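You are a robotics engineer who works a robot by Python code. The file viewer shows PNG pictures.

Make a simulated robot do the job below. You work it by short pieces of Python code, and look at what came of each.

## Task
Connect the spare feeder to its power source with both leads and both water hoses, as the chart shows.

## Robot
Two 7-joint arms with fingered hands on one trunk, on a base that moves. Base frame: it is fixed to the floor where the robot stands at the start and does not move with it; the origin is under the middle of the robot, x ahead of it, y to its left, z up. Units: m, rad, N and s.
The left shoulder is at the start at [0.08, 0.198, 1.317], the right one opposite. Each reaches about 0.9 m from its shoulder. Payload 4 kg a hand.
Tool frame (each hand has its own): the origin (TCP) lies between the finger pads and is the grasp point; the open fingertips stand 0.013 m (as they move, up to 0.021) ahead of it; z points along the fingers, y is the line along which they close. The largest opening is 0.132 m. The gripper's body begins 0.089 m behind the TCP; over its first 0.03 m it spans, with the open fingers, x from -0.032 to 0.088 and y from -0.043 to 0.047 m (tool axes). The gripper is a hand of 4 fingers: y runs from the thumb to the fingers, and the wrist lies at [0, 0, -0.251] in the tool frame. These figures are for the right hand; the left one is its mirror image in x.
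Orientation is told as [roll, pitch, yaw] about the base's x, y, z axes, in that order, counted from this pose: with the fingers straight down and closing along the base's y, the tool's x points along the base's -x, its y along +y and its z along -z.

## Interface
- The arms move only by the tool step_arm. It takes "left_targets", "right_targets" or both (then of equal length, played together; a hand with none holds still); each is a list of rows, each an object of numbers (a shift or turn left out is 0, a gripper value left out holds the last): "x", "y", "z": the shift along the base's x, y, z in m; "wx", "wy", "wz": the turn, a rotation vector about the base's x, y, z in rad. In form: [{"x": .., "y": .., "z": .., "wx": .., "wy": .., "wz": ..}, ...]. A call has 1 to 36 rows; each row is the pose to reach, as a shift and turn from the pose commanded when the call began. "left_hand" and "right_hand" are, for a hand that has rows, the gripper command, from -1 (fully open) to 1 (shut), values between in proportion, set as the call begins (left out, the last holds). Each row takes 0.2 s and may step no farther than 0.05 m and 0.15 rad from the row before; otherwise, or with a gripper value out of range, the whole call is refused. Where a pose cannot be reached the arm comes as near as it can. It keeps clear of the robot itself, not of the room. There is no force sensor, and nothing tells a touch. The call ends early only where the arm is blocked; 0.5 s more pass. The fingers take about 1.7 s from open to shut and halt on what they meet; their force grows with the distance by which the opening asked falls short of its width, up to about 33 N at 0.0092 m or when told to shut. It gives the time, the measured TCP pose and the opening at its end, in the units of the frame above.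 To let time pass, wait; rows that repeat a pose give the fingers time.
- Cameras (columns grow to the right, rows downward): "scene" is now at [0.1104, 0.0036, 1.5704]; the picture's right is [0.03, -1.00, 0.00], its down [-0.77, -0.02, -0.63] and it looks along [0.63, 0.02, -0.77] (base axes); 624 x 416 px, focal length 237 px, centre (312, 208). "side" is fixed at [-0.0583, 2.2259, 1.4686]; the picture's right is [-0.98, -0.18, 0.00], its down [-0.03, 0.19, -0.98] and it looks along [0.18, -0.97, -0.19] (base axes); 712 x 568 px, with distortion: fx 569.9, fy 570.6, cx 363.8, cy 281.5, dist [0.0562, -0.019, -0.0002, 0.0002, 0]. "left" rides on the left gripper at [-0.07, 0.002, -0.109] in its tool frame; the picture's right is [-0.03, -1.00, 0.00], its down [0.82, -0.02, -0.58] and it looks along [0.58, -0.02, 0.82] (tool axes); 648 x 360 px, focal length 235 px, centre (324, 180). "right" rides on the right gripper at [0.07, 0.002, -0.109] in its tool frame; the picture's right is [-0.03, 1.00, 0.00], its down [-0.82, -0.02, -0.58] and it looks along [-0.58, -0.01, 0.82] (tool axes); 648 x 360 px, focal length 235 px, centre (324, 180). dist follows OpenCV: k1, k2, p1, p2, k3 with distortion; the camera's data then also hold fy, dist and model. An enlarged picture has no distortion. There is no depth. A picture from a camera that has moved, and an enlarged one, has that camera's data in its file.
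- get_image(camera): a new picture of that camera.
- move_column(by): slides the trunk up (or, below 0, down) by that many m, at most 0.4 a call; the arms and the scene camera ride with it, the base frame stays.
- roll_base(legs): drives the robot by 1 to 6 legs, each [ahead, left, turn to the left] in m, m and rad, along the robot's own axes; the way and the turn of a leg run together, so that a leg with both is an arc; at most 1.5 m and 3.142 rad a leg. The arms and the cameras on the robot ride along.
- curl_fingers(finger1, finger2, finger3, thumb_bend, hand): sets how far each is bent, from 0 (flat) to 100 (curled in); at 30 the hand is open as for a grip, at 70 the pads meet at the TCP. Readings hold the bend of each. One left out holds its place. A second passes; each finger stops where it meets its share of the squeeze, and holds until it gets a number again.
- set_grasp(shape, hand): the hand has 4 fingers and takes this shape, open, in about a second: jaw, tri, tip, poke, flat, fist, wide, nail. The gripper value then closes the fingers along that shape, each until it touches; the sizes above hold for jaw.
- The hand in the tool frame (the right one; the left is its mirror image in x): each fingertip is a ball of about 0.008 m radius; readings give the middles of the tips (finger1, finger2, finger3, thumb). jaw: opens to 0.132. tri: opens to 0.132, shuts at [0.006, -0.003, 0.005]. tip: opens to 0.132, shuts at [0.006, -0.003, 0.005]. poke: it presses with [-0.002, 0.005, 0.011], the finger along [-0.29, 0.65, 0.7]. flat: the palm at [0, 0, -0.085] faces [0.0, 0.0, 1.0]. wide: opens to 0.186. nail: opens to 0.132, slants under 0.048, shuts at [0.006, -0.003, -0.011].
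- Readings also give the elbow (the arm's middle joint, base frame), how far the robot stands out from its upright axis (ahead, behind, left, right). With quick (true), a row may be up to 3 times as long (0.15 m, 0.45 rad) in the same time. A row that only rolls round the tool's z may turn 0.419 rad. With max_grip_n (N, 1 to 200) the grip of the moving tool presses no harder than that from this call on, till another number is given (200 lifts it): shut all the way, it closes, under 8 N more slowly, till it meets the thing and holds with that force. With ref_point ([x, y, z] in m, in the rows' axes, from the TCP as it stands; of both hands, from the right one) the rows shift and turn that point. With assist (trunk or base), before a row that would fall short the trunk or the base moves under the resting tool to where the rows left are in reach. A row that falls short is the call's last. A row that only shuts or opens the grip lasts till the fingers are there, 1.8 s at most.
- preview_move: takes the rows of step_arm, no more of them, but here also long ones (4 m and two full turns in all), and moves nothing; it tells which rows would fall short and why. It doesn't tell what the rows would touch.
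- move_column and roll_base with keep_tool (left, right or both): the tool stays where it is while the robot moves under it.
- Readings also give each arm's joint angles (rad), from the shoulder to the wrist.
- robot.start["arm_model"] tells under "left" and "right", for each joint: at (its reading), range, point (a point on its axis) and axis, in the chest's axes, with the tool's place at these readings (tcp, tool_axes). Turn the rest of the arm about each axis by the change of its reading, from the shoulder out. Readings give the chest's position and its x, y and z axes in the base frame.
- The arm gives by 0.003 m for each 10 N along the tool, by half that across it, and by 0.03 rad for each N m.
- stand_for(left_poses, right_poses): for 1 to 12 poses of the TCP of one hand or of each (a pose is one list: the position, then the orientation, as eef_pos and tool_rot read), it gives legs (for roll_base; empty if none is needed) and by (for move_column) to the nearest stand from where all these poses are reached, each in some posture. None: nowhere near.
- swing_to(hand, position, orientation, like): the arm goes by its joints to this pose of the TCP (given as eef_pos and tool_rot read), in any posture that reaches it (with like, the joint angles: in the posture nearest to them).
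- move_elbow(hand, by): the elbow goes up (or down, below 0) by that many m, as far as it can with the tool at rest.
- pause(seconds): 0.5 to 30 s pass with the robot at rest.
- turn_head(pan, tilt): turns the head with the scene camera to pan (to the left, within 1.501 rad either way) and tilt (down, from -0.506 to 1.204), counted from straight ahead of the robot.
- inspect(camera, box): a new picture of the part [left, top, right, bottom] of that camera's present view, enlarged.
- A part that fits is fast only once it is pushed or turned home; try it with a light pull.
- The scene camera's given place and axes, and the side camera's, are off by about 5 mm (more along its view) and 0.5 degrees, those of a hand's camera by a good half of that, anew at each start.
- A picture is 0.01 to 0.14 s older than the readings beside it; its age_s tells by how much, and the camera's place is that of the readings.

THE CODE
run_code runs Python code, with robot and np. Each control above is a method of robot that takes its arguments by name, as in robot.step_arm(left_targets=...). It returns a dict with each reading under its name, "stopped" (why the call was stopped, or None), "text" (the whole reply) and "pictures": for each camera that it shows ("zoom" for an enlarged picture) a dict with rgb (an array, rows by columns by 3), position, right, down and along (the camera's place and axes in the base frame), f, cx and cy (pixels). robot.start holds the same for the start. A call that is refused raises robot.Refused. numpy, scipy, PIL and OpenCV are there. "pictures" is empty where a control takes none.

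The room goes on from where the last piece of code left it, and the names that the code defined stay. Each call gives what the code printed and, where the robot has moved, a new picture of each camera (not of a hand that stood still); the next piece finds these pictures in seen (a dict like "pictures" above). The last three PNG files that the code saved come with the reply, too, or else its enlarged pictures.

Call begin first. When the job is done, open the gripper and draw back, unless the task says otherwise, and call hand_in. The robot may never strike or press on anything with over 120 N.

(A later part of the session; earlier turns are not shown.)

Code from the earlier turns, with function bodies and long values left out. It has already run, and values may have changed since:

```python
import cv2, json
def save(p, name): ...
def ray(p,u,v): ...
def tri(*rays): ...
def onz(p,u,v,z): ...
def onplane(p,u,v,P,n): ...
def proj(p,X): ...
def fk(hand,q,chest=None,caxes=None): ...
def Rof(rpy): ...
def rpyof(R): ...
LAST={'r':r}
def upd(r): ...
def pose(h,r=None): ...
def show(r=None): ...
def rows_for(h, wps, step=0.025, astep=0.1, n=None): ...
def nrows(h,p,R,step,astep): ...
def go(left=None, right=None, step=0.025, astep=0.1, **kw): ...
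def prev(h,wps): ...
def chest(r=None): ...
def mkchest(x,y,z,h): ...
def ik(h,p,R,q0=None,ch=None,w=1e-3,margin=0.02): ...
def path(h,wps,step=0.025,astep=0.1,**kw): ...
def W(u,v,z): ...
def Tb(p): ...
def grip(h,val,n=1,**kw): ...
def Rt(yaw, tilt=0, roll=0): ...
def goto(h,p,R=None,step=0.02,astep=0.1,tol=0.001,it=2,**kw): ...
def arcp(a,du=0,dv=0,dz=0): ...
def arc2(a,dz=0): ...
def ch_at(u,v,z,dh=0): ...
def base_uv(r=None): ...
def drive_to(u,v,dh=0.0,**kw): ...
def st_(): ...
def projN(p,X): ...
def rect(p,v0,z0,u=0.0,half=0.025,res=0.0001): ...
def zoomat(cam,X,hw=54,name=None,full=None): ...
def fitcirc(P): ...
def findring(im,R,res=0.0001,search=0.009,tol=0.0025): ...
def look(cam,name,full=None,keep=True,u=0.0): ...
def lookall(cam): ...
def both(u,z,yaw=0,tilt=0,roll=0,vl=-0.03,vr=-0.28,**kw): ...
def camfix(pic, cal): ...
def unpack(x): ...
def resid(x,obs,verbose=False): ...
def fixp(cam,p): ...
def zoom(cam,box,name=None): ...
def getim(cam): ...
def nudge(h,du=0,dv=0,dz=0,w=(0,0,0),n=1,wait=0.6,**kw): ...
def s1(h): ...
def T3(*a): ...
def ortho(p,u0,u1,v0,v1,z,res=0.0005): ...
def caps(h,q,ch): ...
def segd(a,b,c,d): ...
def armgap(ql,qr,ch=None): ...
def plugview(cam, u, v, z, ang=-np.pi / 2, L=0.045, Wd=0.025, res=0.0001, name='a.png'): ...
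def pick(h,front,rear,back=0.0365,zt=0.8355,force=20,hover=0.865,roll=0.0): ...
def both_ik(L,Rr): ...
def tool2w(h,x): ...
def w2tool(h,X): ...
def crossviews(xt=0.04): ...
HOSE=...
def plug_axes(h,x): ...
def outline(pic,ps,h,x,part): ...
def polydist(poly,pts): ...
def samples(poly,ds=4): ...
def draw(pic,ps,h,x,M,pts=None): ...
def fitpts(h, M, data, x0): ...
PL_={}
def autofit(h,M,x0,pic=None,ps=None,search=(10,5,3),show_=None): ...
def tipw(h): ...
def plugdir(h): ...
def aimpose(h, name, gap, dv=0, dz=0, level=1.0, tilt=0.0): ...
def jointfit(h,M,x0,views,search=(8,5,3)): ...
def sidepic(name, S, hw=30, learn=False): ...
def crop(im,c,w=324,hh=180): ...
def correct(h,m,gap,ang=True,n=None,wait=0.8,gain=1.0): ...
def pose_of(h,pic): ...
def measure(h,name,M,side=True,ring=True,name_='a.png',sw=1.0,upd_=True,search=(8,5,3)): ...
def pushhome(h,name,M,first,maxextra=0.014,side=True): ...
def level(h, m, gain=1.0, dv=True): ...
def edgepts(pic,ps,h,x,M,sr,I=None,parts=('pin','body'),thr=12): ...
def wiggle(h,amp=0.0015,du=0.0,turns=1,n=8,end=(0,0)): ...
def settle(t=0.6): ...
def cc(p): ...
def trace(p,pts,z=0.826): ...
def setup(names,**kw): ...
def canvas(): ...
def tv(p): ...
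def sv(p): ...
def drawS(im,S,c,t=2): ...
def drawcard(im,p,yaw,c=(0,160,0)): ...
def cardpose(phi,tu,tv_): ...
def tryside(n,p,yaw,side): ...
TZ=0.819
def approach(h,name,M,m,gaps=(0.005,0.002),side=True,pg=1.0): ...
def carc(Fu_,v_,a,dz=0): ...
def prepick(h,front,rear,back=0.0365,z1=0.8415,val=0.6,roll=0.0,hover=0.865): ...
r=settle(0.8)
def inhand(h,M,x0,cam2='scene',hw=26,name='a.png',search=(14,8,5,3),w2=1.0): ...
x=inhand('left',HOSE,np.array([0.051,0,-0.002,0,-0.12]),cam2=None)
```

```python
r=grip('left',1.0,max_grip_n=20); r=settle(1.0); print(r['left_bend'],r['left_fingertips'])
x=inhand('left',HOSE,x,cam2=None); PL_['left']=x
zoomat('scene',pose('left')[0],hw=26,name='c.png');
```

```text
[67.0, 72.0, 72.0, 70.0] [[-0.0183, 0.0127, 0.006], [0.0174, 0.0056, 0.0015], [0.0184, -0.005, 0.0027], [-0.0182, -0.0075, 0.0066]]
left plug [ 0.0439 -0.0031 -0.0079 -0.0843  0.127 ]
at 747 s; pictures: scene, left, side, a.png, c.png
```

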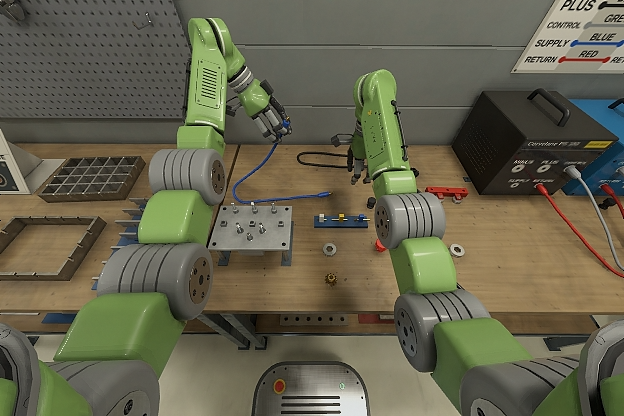

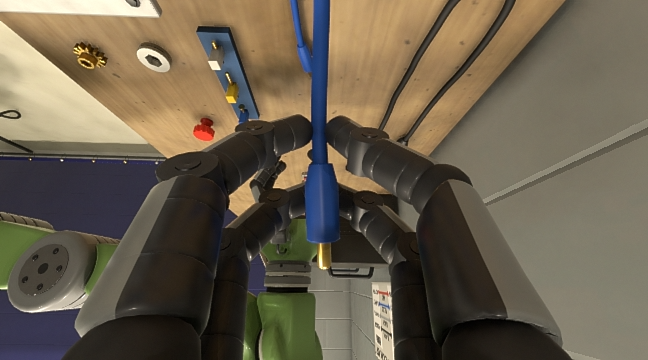

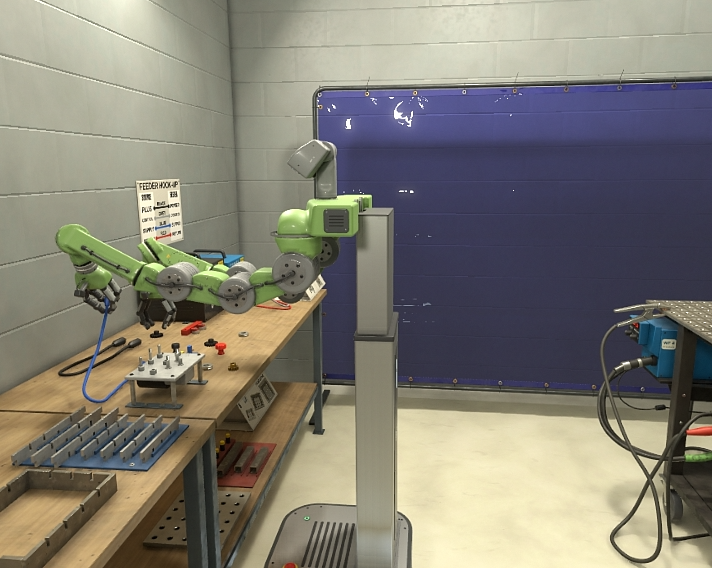

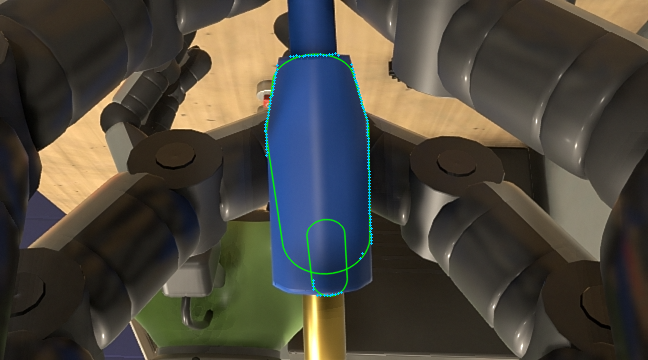

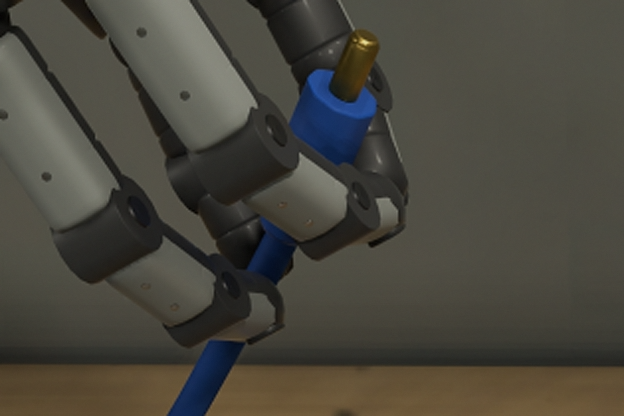

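```python
pl=getim('left'); a=Tb(onz(pl,308,72,TZ+0.008)); b=Tb(onz(pl,300,45,TZ+0.008)); print(a,b)
pr=getim('right'); save(pr,'b.png')
zoomat('scene',W(0,0.72,0.83),hw=60,name='c.png')
r=go(right=(W(0.0,0.655,0.895),Rt(-np.pi/2+0.15)),step=0.012); r=settle(0.6); st_()
print(armgap(LAST['r']['left_joint angles'],LAST['r']['right_joint angles']))
```

```text
[-0.0033  0.6565  0.827 ] [-0.0124  0.6998  0.827 ]
left uvz [0.0188 0.8058 1.0612] rotvec(u,v,z) [-0.429 -0.428 -1.527] w 0.0002 q [0.017, 1.171, 0.356, 0.536, 2.639, 2.655, -0.859] elbow [-0.271  0.929  1.164]
right uvz [0.0016 0.6557 0.8949] rotvec(u,v,z) [ 0.005 -0.003 -1.423] w 0.0396 q [-0.209, 0.869, 0.466, 0.546, 2.241, 2.389, 2.309] elbow [-0.3    0.588  1.089]
base [-0.672   0.7231  0.01  ] chest z 1.2028 t 750.1
[(np.float64(0.052), 'tips', 'cam'), (np.float64(0.068), 'f1', 'cam'), (np.float64(0.073), 'tips', 'wrist')]
at 750 s; pictures: scene, right, side, b.png, c.png
```

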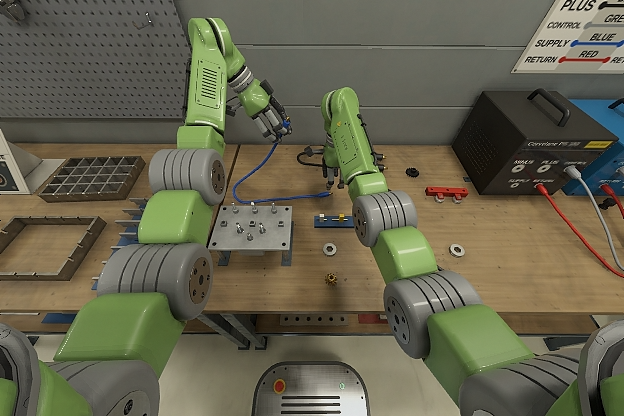

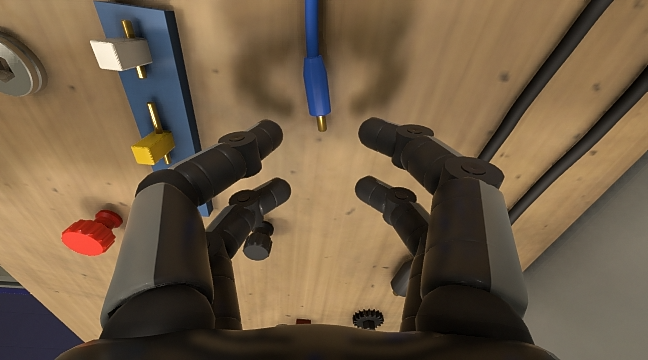

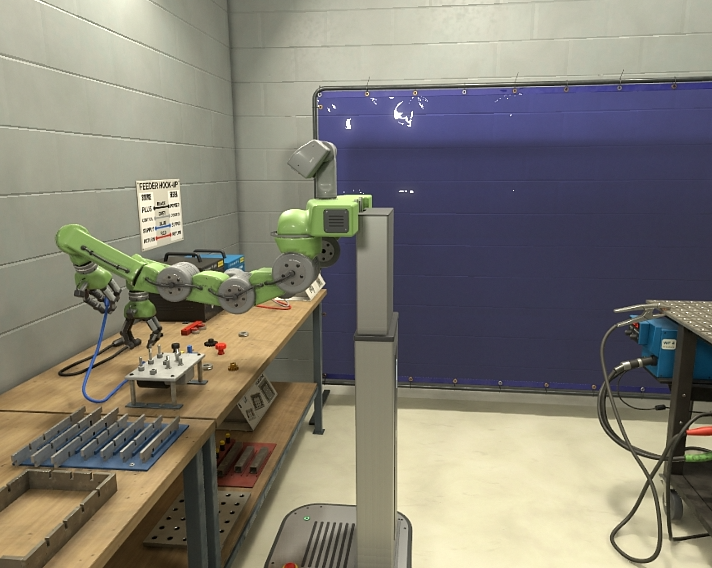

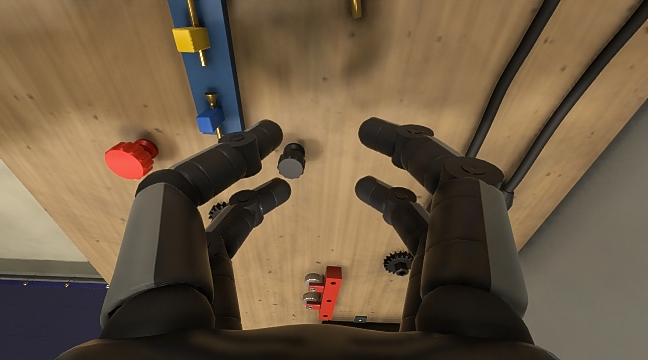

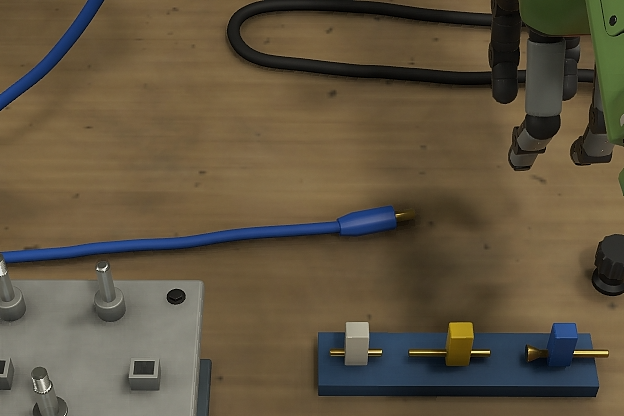

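```python
pr=getim('right'); a=Tb(onz(pr,319,110,TZ+0.008)); b=Tb(onz(pr,314,66,TZ+0.008)); print(a,b); d=a-b; ang=np.arctan2(d[1],d[0]); print(ang)
r=go(right=(W(b[0]-0.002,0.69,0.875),Rt(ang)),step=0.012); r=settle(0.7); s1('right')
print(armgap(LAST['r']['left_joint angles'],LAST['r']['right_joint angles']))
f,_=plugview('right',(a[0]+b[0])/2,(a[1]+b[1])/2,TZ+0.0081,ang)
```

```text
[-0.0038  0.6674  0.827 ] [-0.0104  0.697   0.827 ]
-1.3491869042301903
right [-0.0133  0.6888  0.8746] [ 0.001  0.001 -1.354] w 0.0396 elb z 1.075 chest z 1.2028
[(np.float64(0.044), 'tips', 'wrist'), (np.float64(0.045), 'tips', 'fore'), (np.float64(0.055), 'f1', 'fore')]
at 753 s; pictures: scene, right, side, a.png
```

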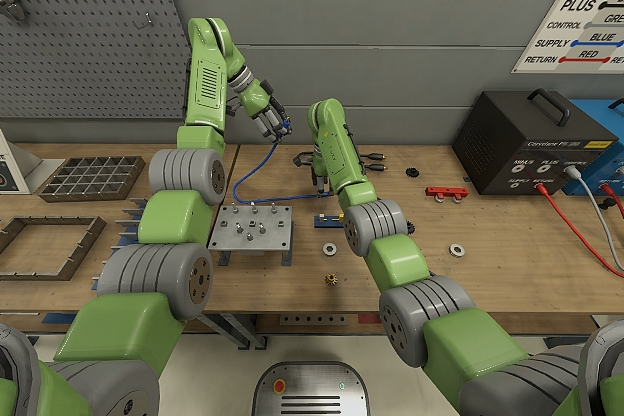

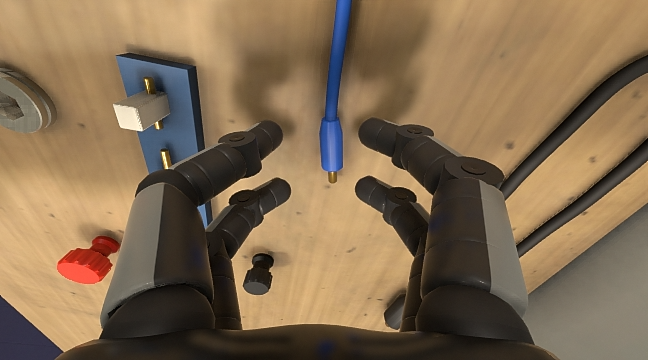

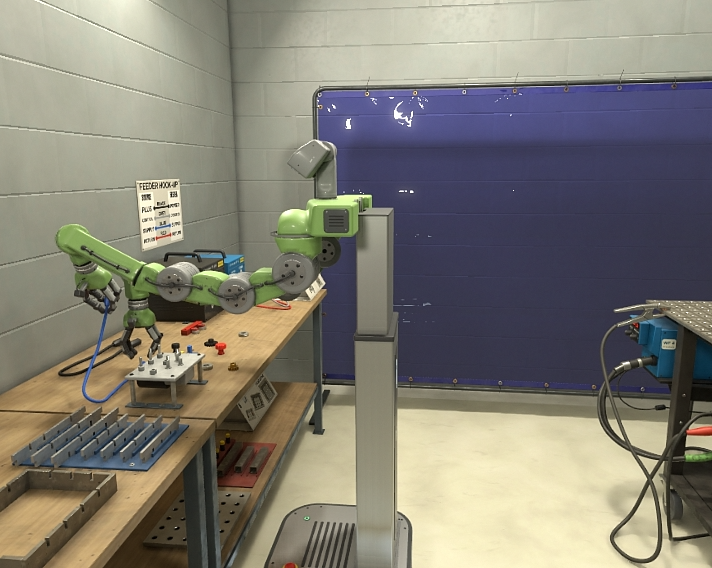

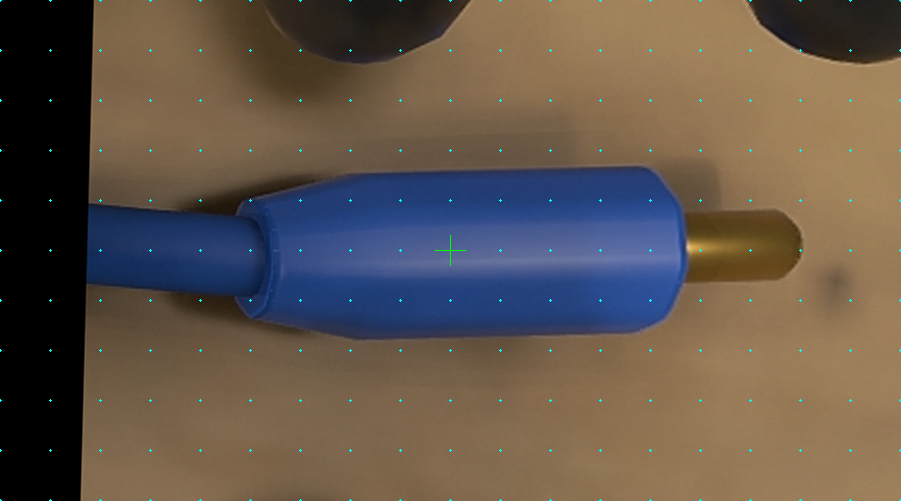

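```python
cR,RRp=prepick('right',f(637,249),f(357,257),hover=0.862)
print(armgap(LAST['r']['left_joint angles'],LAST['r']['right_joint angles']))
z=Tb(pose('right')[0])[2]
r=nudge('right',dz=0.8335-z,n=3,wait=0.6); s1('right')
zoom('right',[270,130,378,250],'b.png');
```

```text
grasp at [-0.0119  0.6993] ang -1.321
right off by [ 0.0008 -0.0031  0.0002] 0.005
right [-0.0112  0.6995  0.8392] [ 0.007  0.002 -1.322] w 0.0258 elb z 1.066 chest z 1.2028
[[0.0183, 0.0199, 0.0048], [-0.0176, 0.0212, 0.0049], [-0.0179, -0.022, 0.0048], [0.0184, -0.0212, 0.0052]]
[(np.float64(0.025), 'tips', 'fore'), (np.float64(0.033), 'tips', 'wrist'), (np.float64(0.039), 'f1', 'fore')]
right [-0.0118  0.699   0.8345] [ 0.004  0.002 -1.322] w 0.0257 elb z 1.060 chest z 1.2028
at 760 s; pictures: scene, right, side, a.png, b.png
```

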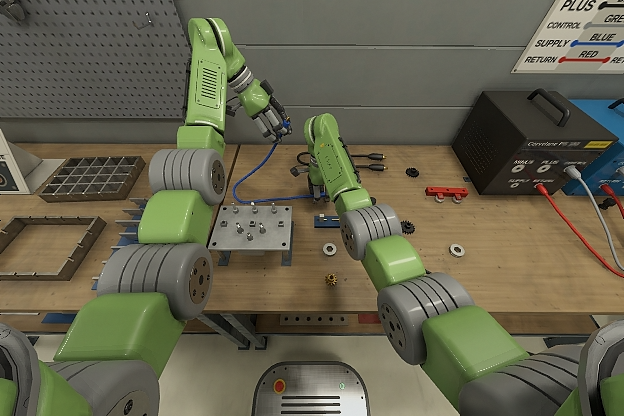

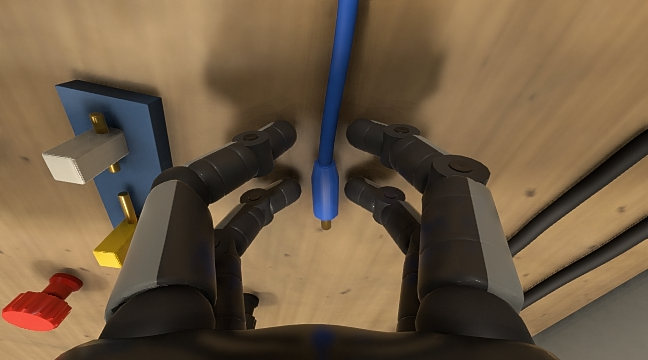

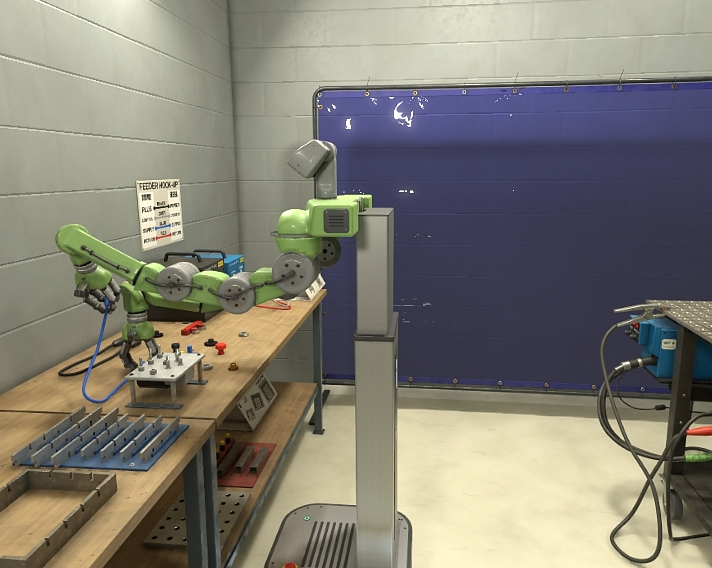

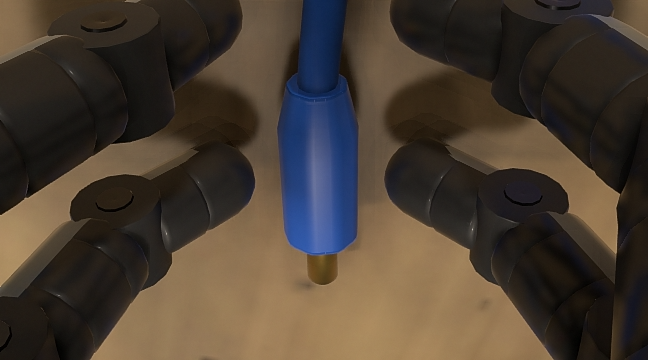

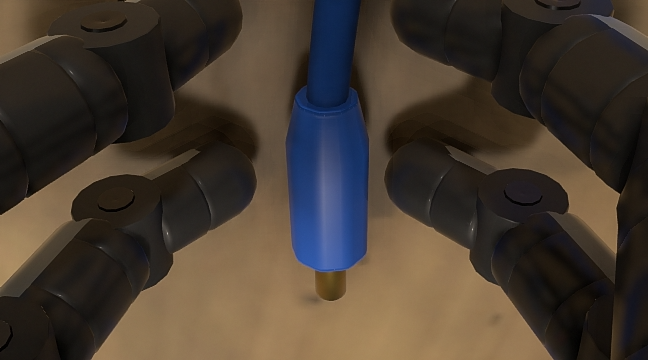

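```python
r=nudge('right',dz=-0.0012,du=0.0008,n=1,wait=0.5); s1('right')
r=grip('right',1.0,max_grip_n=12); r=settle(0.8); s1('right'); print(r['right_fingertips'])
r=nudge('right',dz=0.015,dv=-0.006,n=4,wait=0.8); s1('right'); print(r['right_fingertips'])
x=inhand('right',HOSE,np.array([-0.0515,0,0.009,0,0.0]),cam2=None,name='a.png'); PL_['right']=x
r=path('right',[(W(-0.015,0.66,0.88),Rt(-1.32)),(W(-0.03,0.61,0.94),Rt(-1.25))],step=0.012); r=settle(0.6); st_(); print(r['right_fingertips'])
zoom('right',[264,130,384,250],'b.png');
```

```text
right [-0.0114  0.6991  0.8344] [ 0.003  0.003 -1.323] w 0.0257 elb z 1.059 chest z 1.2026
right [-0.0109  0.7005  0.8342] [ 0.007  0.003 -1.324] w 0.0059 elb z 1.062 chest z 1.2026
[[0.018, 0.0119, 0.0056], [-0.018, 0.0132, 0.006], [-0.018, -0.0139, 0.0048], [0.0167, -0.009, 0.0055]]
right [-0.0112  0.6938  0.8492] [ 0.003  0.003 -1.324] w 0.0058 elb z 1.067 chest z 1.2022
[[0.018, 0.0119, 0.0056], [-0.018, 0.0132, 0.006], [-0.018, -0.0139, 0.0048], [0.0167, -0.009, 0.0055]]
right plug [-0.0494 -0.0032  0.0068 -0.0474  0.0281]
left uvz [0.0187 0.8046 1.0612] rotvec(u,v,z) [-0.429 -0.43  -1.526] w 0.0002 q [0.017, 1.173, 0.356, 0.536, 2.641, 2.653, -0.857] elbow [-0.271  0.929  1.164]
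right uvz [-0.0309  0.6112  0.9392] rotvec(u,v,z) [ 0.004 -0.    -1.249] w 0.006 q [-0.143, 0.654, 0.873, 0.48, 2.026, 2.663, 1.852] elbow [-0.323  0.565  1.099]
base [-0.672   0.7231  0.01  ] chest z 1.2022 t 769.4
[[0.018, 0.0119, 0.0056], [-0.018, 0.0132, 0.006], [-0.018, -0.0139, 0.0048], [0.0167, -0.009, 0.0055]]
at 769 s; pictures: scene, right, side, a.png, b.png
```

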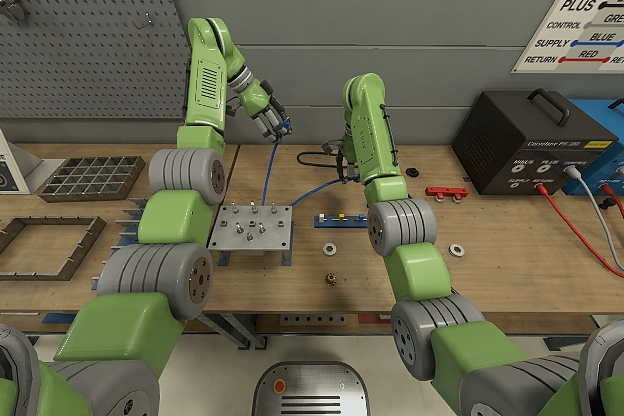

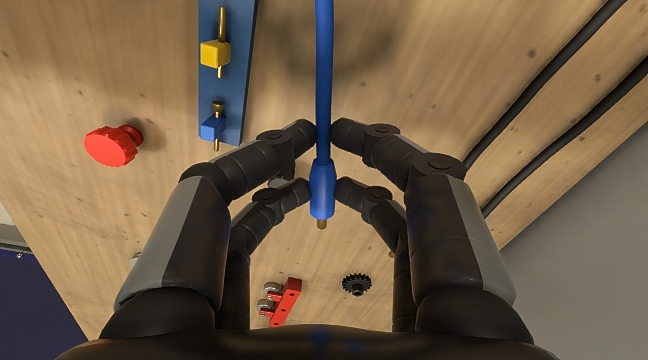

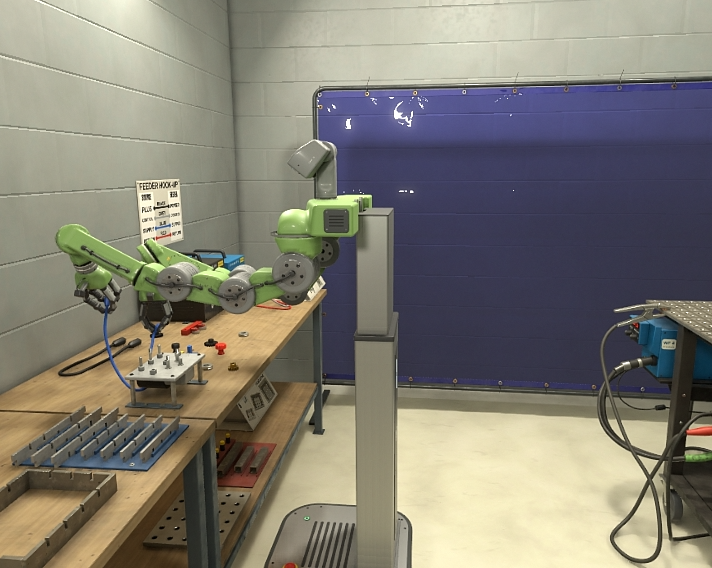

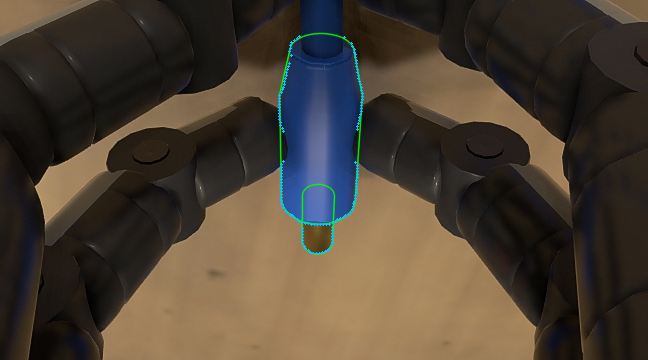

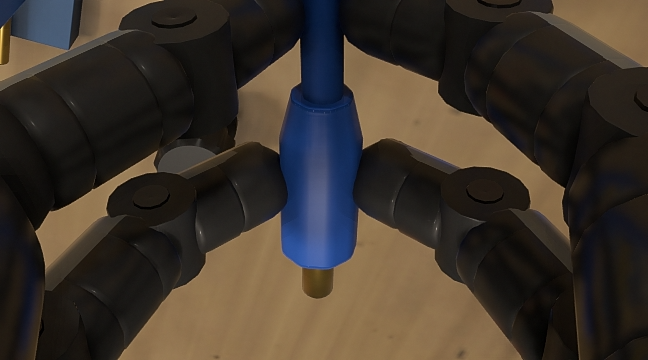

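```python
pz=zoomat('side',W(-0.05,0.8,0.9),hw=60,name='a.png')
ps=zoomat('scene',W(-0.05,0.8,0.87),hw=50,name='b.png')
```

```text
at 774 s; pictures: a.png, b.png
```

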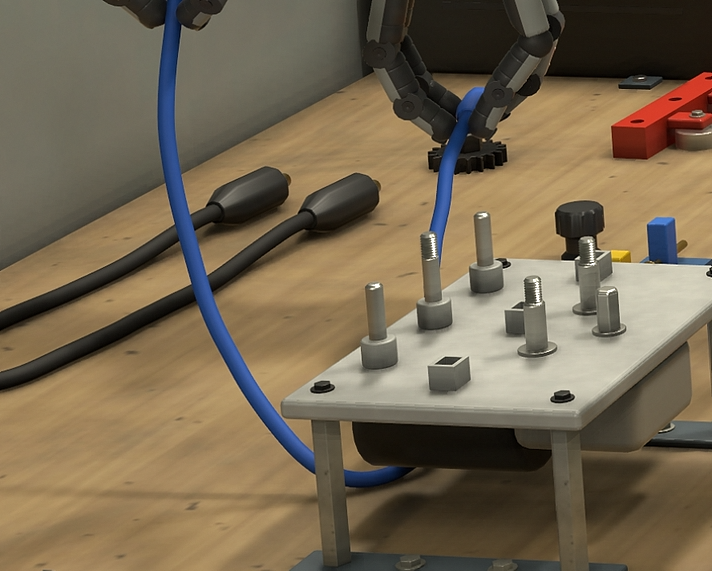

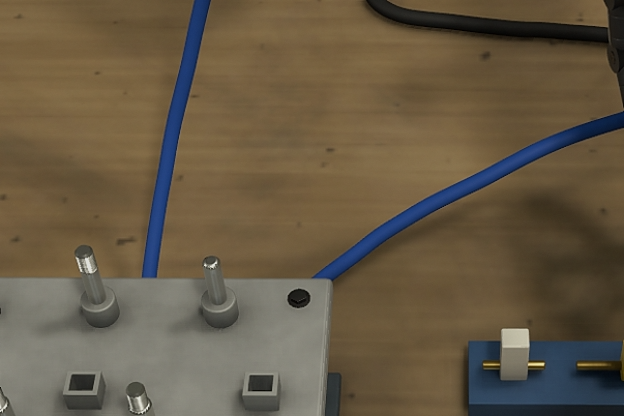

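```python
r=go(right=(W(0.005,0.60,0.96),Rt(-1.68)),step=0.008,astep=0.05); r=settle(0.8); st_()
pz=zoomat('side',W(-0.05,0.8,0.9),hw=60,name='a.png')
ps=zoomat('scene',W(-0.05,0.8,0.87),hw=50,name='b.png')
```

```text
right off by [ 0.0026 -0.0019 -0.0005] 0.006
left uvz [0.0189 0.8047 1.0612] rotvec(u,v,z) [-0.429 -0.43  -1.526] w 0.0002 q [0.017, 1.164, 0.356, 0.543, 2.642, 2.649, -0.855] elbow [-0.272  0.931  1.169]
right uvz [0.0076 0.5983 0.9595] rotvec(u,v,z) [-0.004  0.003 -1.675] w 0.0059 q [-0.115, 0.932, 0.546, 0.504, 2.059, 2.62, 2.288] elbow [-0.288  0.563  1.124]
base [-0.672   0.7231  0.01  ] chest z 1.2047 t 780.8
at 781 s; pictures: scene, right, side, a.png, b.png
```

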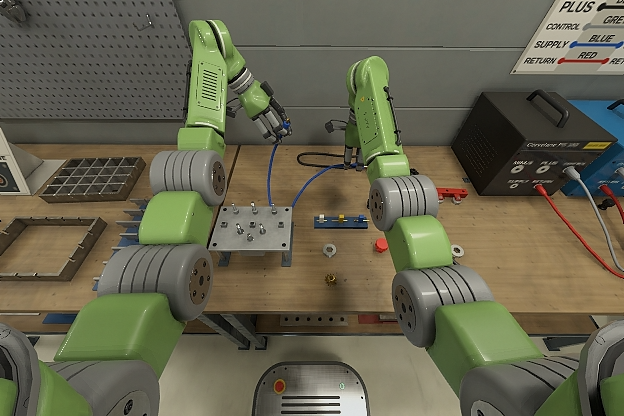

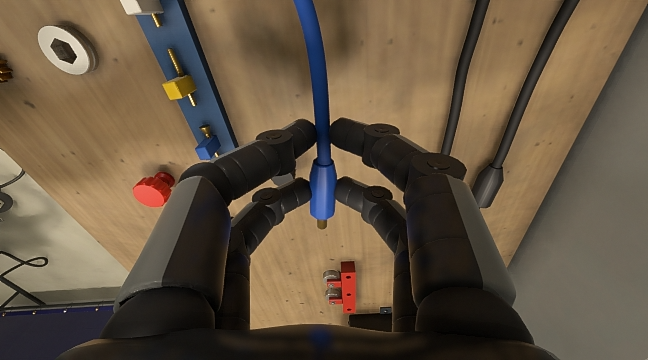

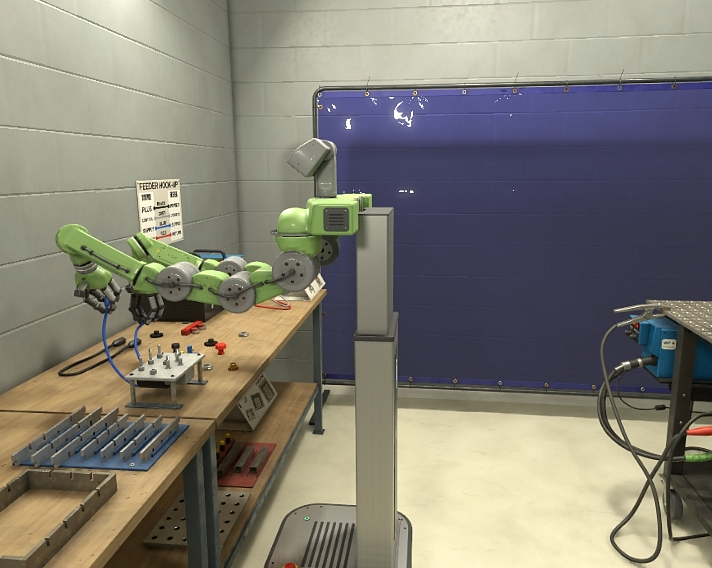

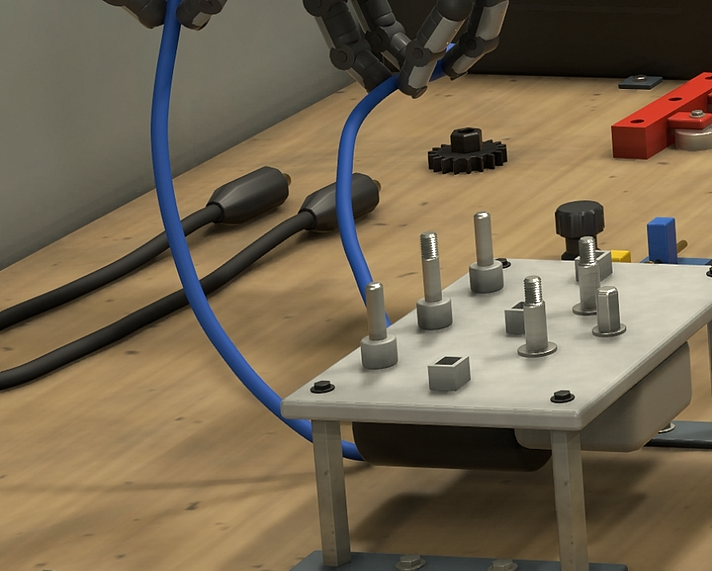

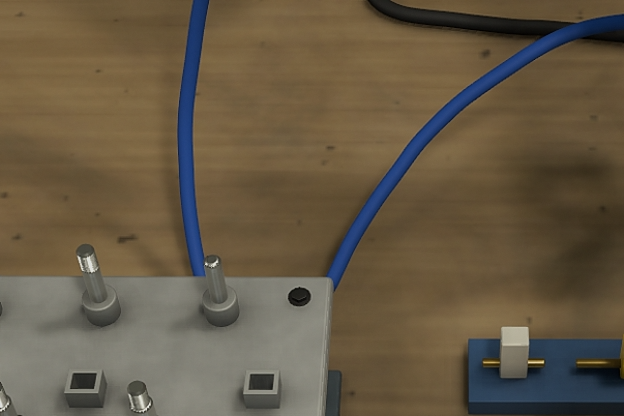

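```python
print('loop',Tb(onz(pz,365,459,0.833)),'plate rear right',Tb(onz(ps,331,277,0.905)),'rear left',Tb(onz(pz,283,403,0.912)))
r=go(right=(W(0.01,0.52,0.99),Rt(-1.68)),left=(W(0.035,0.74,1.06),Rt(np.pi/2-0.1,0,-0.5)),step=0.008,astep=0.05); r=settle(0.8); st_()
pz=zoomat('side',W(-0.05,0.75,0.9),hw=60,name='a.png')
ps=zoomat('scene',W(-0.05,0.72,0.87),hw=50,name='b.png')
```

```text
loop [-0.0893  0.8627  0.833 ] plate rear right [-0.1228  0.7855  0.905 ] rear left [-0.1232  0.9916  0.912 ]
left uvz [0.0363 0.7403 1.0609] rotvec(u,v,z) [-0.382 -0.413 -1.634] w 0.0002 q [-0.101, 1.353, 0.12, 0.49, 2.77, 2.382, -0.724] elbow [-0.261  0.891  1.199]
right uvz [0.0078 0.5205 0.992 ] rotvec(u,v,z) [ 0.002 -0.002 -1.682] w 0.0059 q [0.012, 0.929, 0.656, 0.408, 2.053, 2.625, 2.161] elbow [-0.292  0.523  1.157]
base [-0.672   0.7231  0.01  ] chest z 1.2169 t 784.9
at 785 s; pictures: scene, right, left, side, a.png, b.png
```

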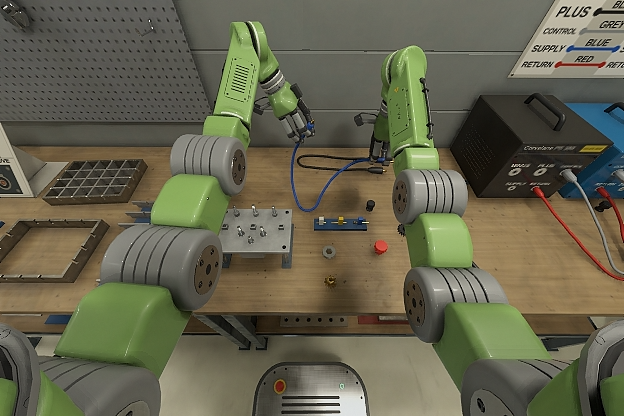

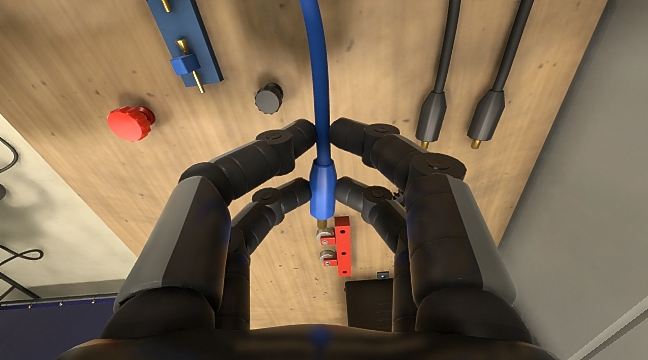

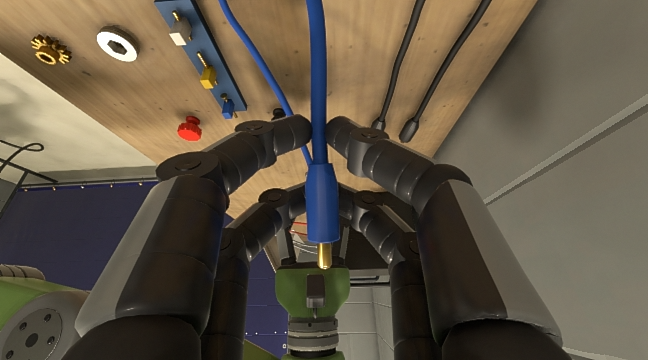

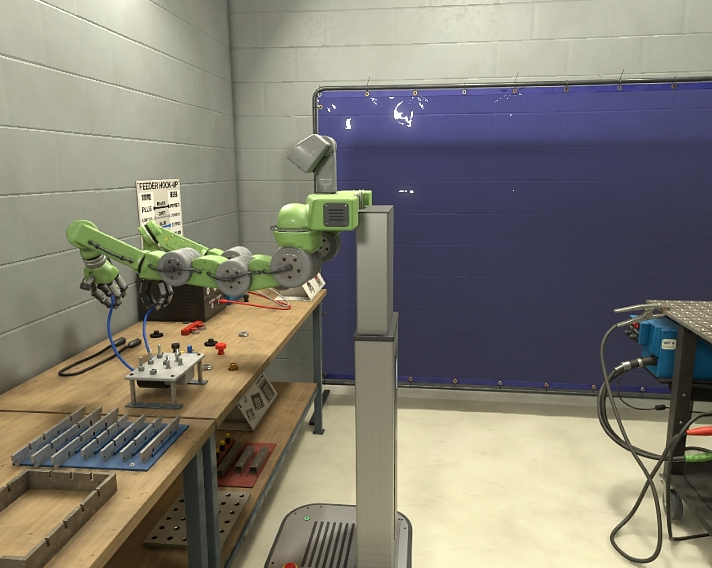

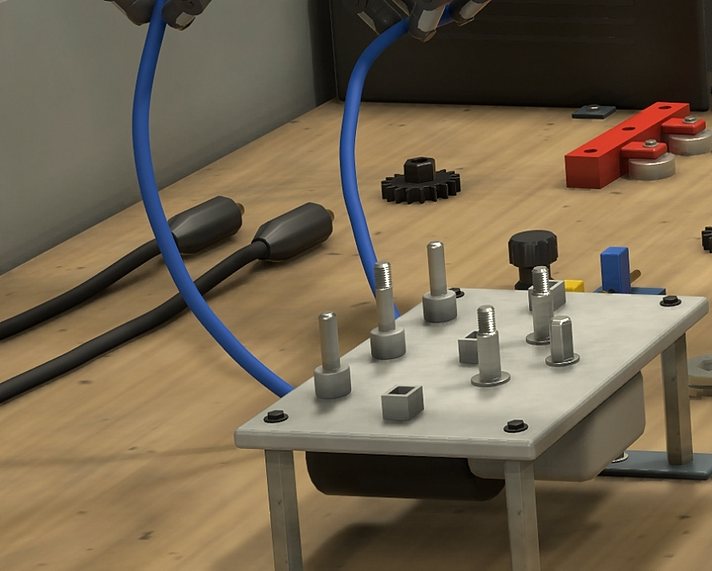

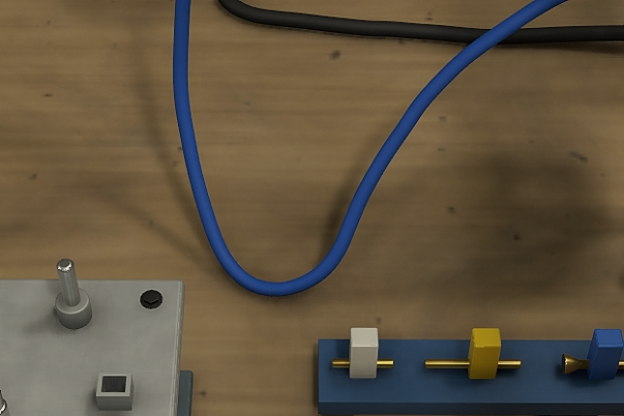

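```python
r=upd(robot.move_column(by=0.19)); r=settle(0.6); st_()
Lt=(W(-0.07,0.80,1.17),Rt(np.pi)); Rr=(W(-0.07,0.48,1.17),Rt(0))
both_ik(Lt,Rr)
zoomat('side',W(-0.05,0.75,1.05),hw=90,name='a.png');
```

```text
left uvz [0.0368 0.7402 1.2495] rotvec(u,v,z) [-0.383 -0.417 -1.633] w 0.0001 q [-0.101, 1.353, 0.141, 0.471, 2.768, 2.384, -0.724] elbow [-0.266  0.887  1.388]
right uvz [0.0095 0.5217 1.1821] rotvec(u,v,z) [-0.    -0.003 -1.682] w 0.0059 q [0.012, 0.935, 0.679, 0.374, 2.061, 2.616, 2.169] elbow [-0.29   0.524  1.346]
base [-0.672   0.7231  0.01  ] chest z 1.402 t 788.8
ik 0.0 0.0 [-0.23  0.53  1.15  0.38  1.86  2.84  0.52] [0.09 0.47 1.43 0.06 2.11 2.56 0.45] [(np.float64(0.194), 'f1', 'f1'), (np.float64(0.204), 'f1', 'palm')]
at 789 s; pictures: scene, right, left, side, a.png
```

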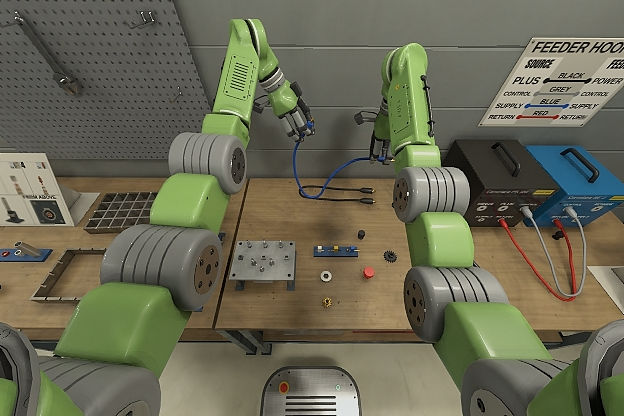

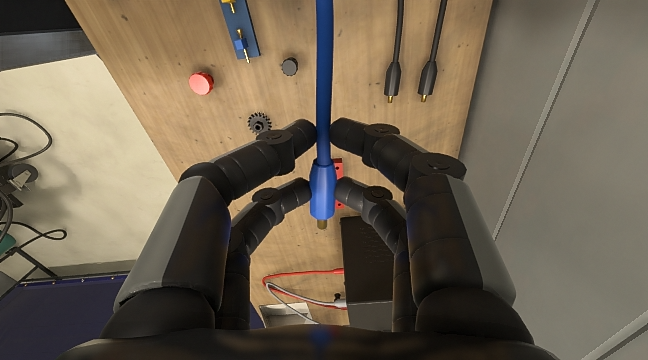

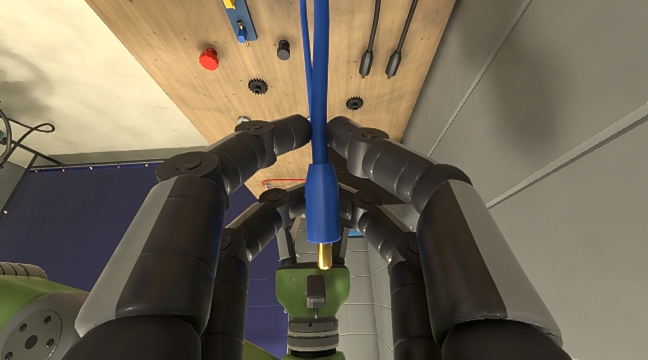

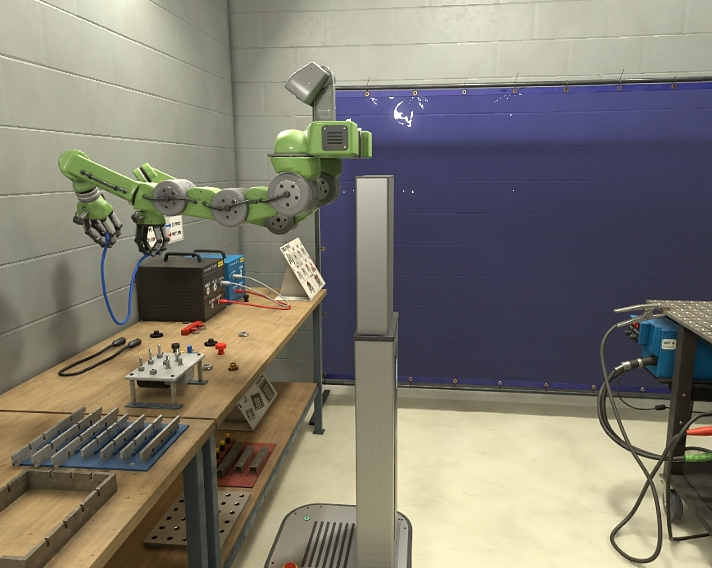

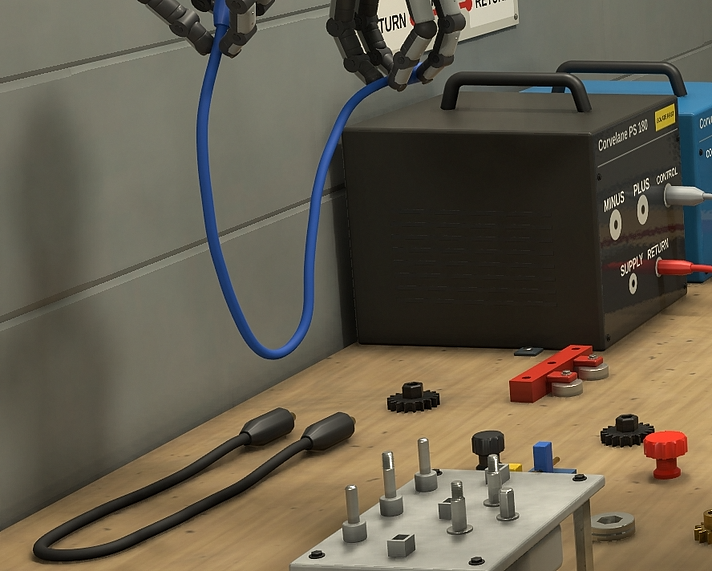

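```python
r=drive_to(-0.672,0.62)
Lt=(W(-0.07,0.74,1.17),Rt(np.pi)); Rr=(W(-0.07,0.41,1.17),Rt(0))
r=go(left=Lt,right=Rr,step=0.01,astep=0.06); r=settle(0.8); st_()
zoomat('side',W(-0.12,0.58,1.08),hw=90,name='a.png');
```

```text
base [-0.6794  0.614  -0.008 ]
left uvz [-0.0695  0.7394  1.1687] rotvec(u,v,z) [ 0.001  0.004 -0.002] w 0.0 q [-0.141, 0.433, 1.11, 0.524, 1.822, 2.883, 0.393] elbow [-0.359  0.776  1.311]
right uvz [-0.0709  0.4091  1.1689] rotvec(u,v,z) [ 0.     0.002 -0.004] w 0.0057 q [0.016, 0.398, 1.333, 0.237, 2.091, 2.583, 0.503] elbow [-0.372  0.413  1.338]
base [-0.6732  0.6147 -0.003 ] chest z 1.4303 t 799.3
at 799 s; pictures: scene, right, left, side, a.png
```

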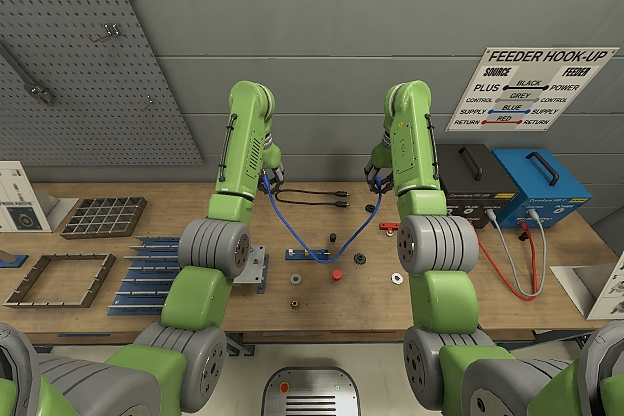

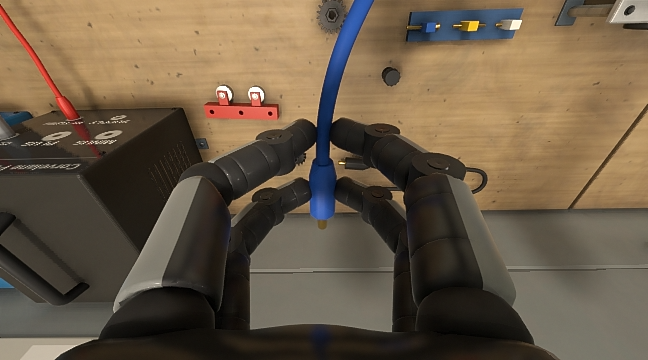

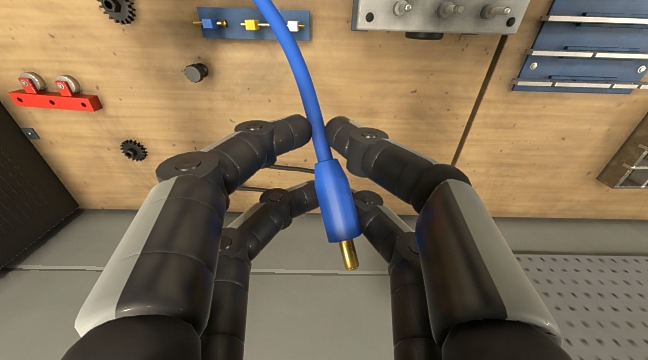

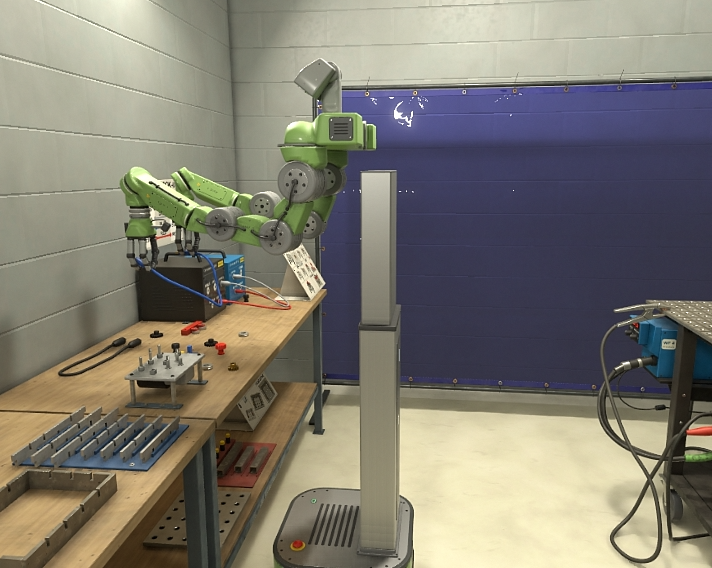

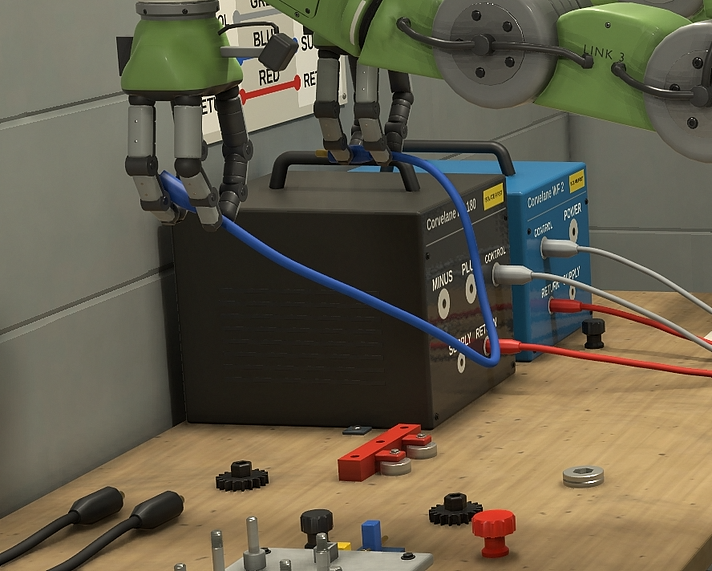

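```python
r=drive_to(-0.675,0.25); r=drive_to(-0.666,-0.09); st_()
zoomat('side',W(-0.15,-0.15,1.0),hw=70,name='a.png');
```

```text
base [-0.6744  0.2396 -0.001 ]
base [-0.6676 -0.0829  0.001 ]
left uvz [-0.0649  0.0412  1.1692] rotvec(u,v,z) [0.001 0.004 0.001] w 0.0 q [-0.141, 0.433, 1.11, 0.524, 1.822, 2.883, 0.393] elbow [-0.351  0.081  1.308]
right uvz [-0.0641 -0.2887  1.1697] rotvec(u,v,z) [-0.001  0.002  0.004] w 0.0056 q [0.017, 0.396, 1.335, 0.236, 2.091, 2.585, 0.501] elbow [-0.363 -0.283  1.337]
base [-0.6676 -0.0829  0.001 ] chest z 1.4301 t 830.9
at 831 s; pictures: scene, right, left, side, a.png
```

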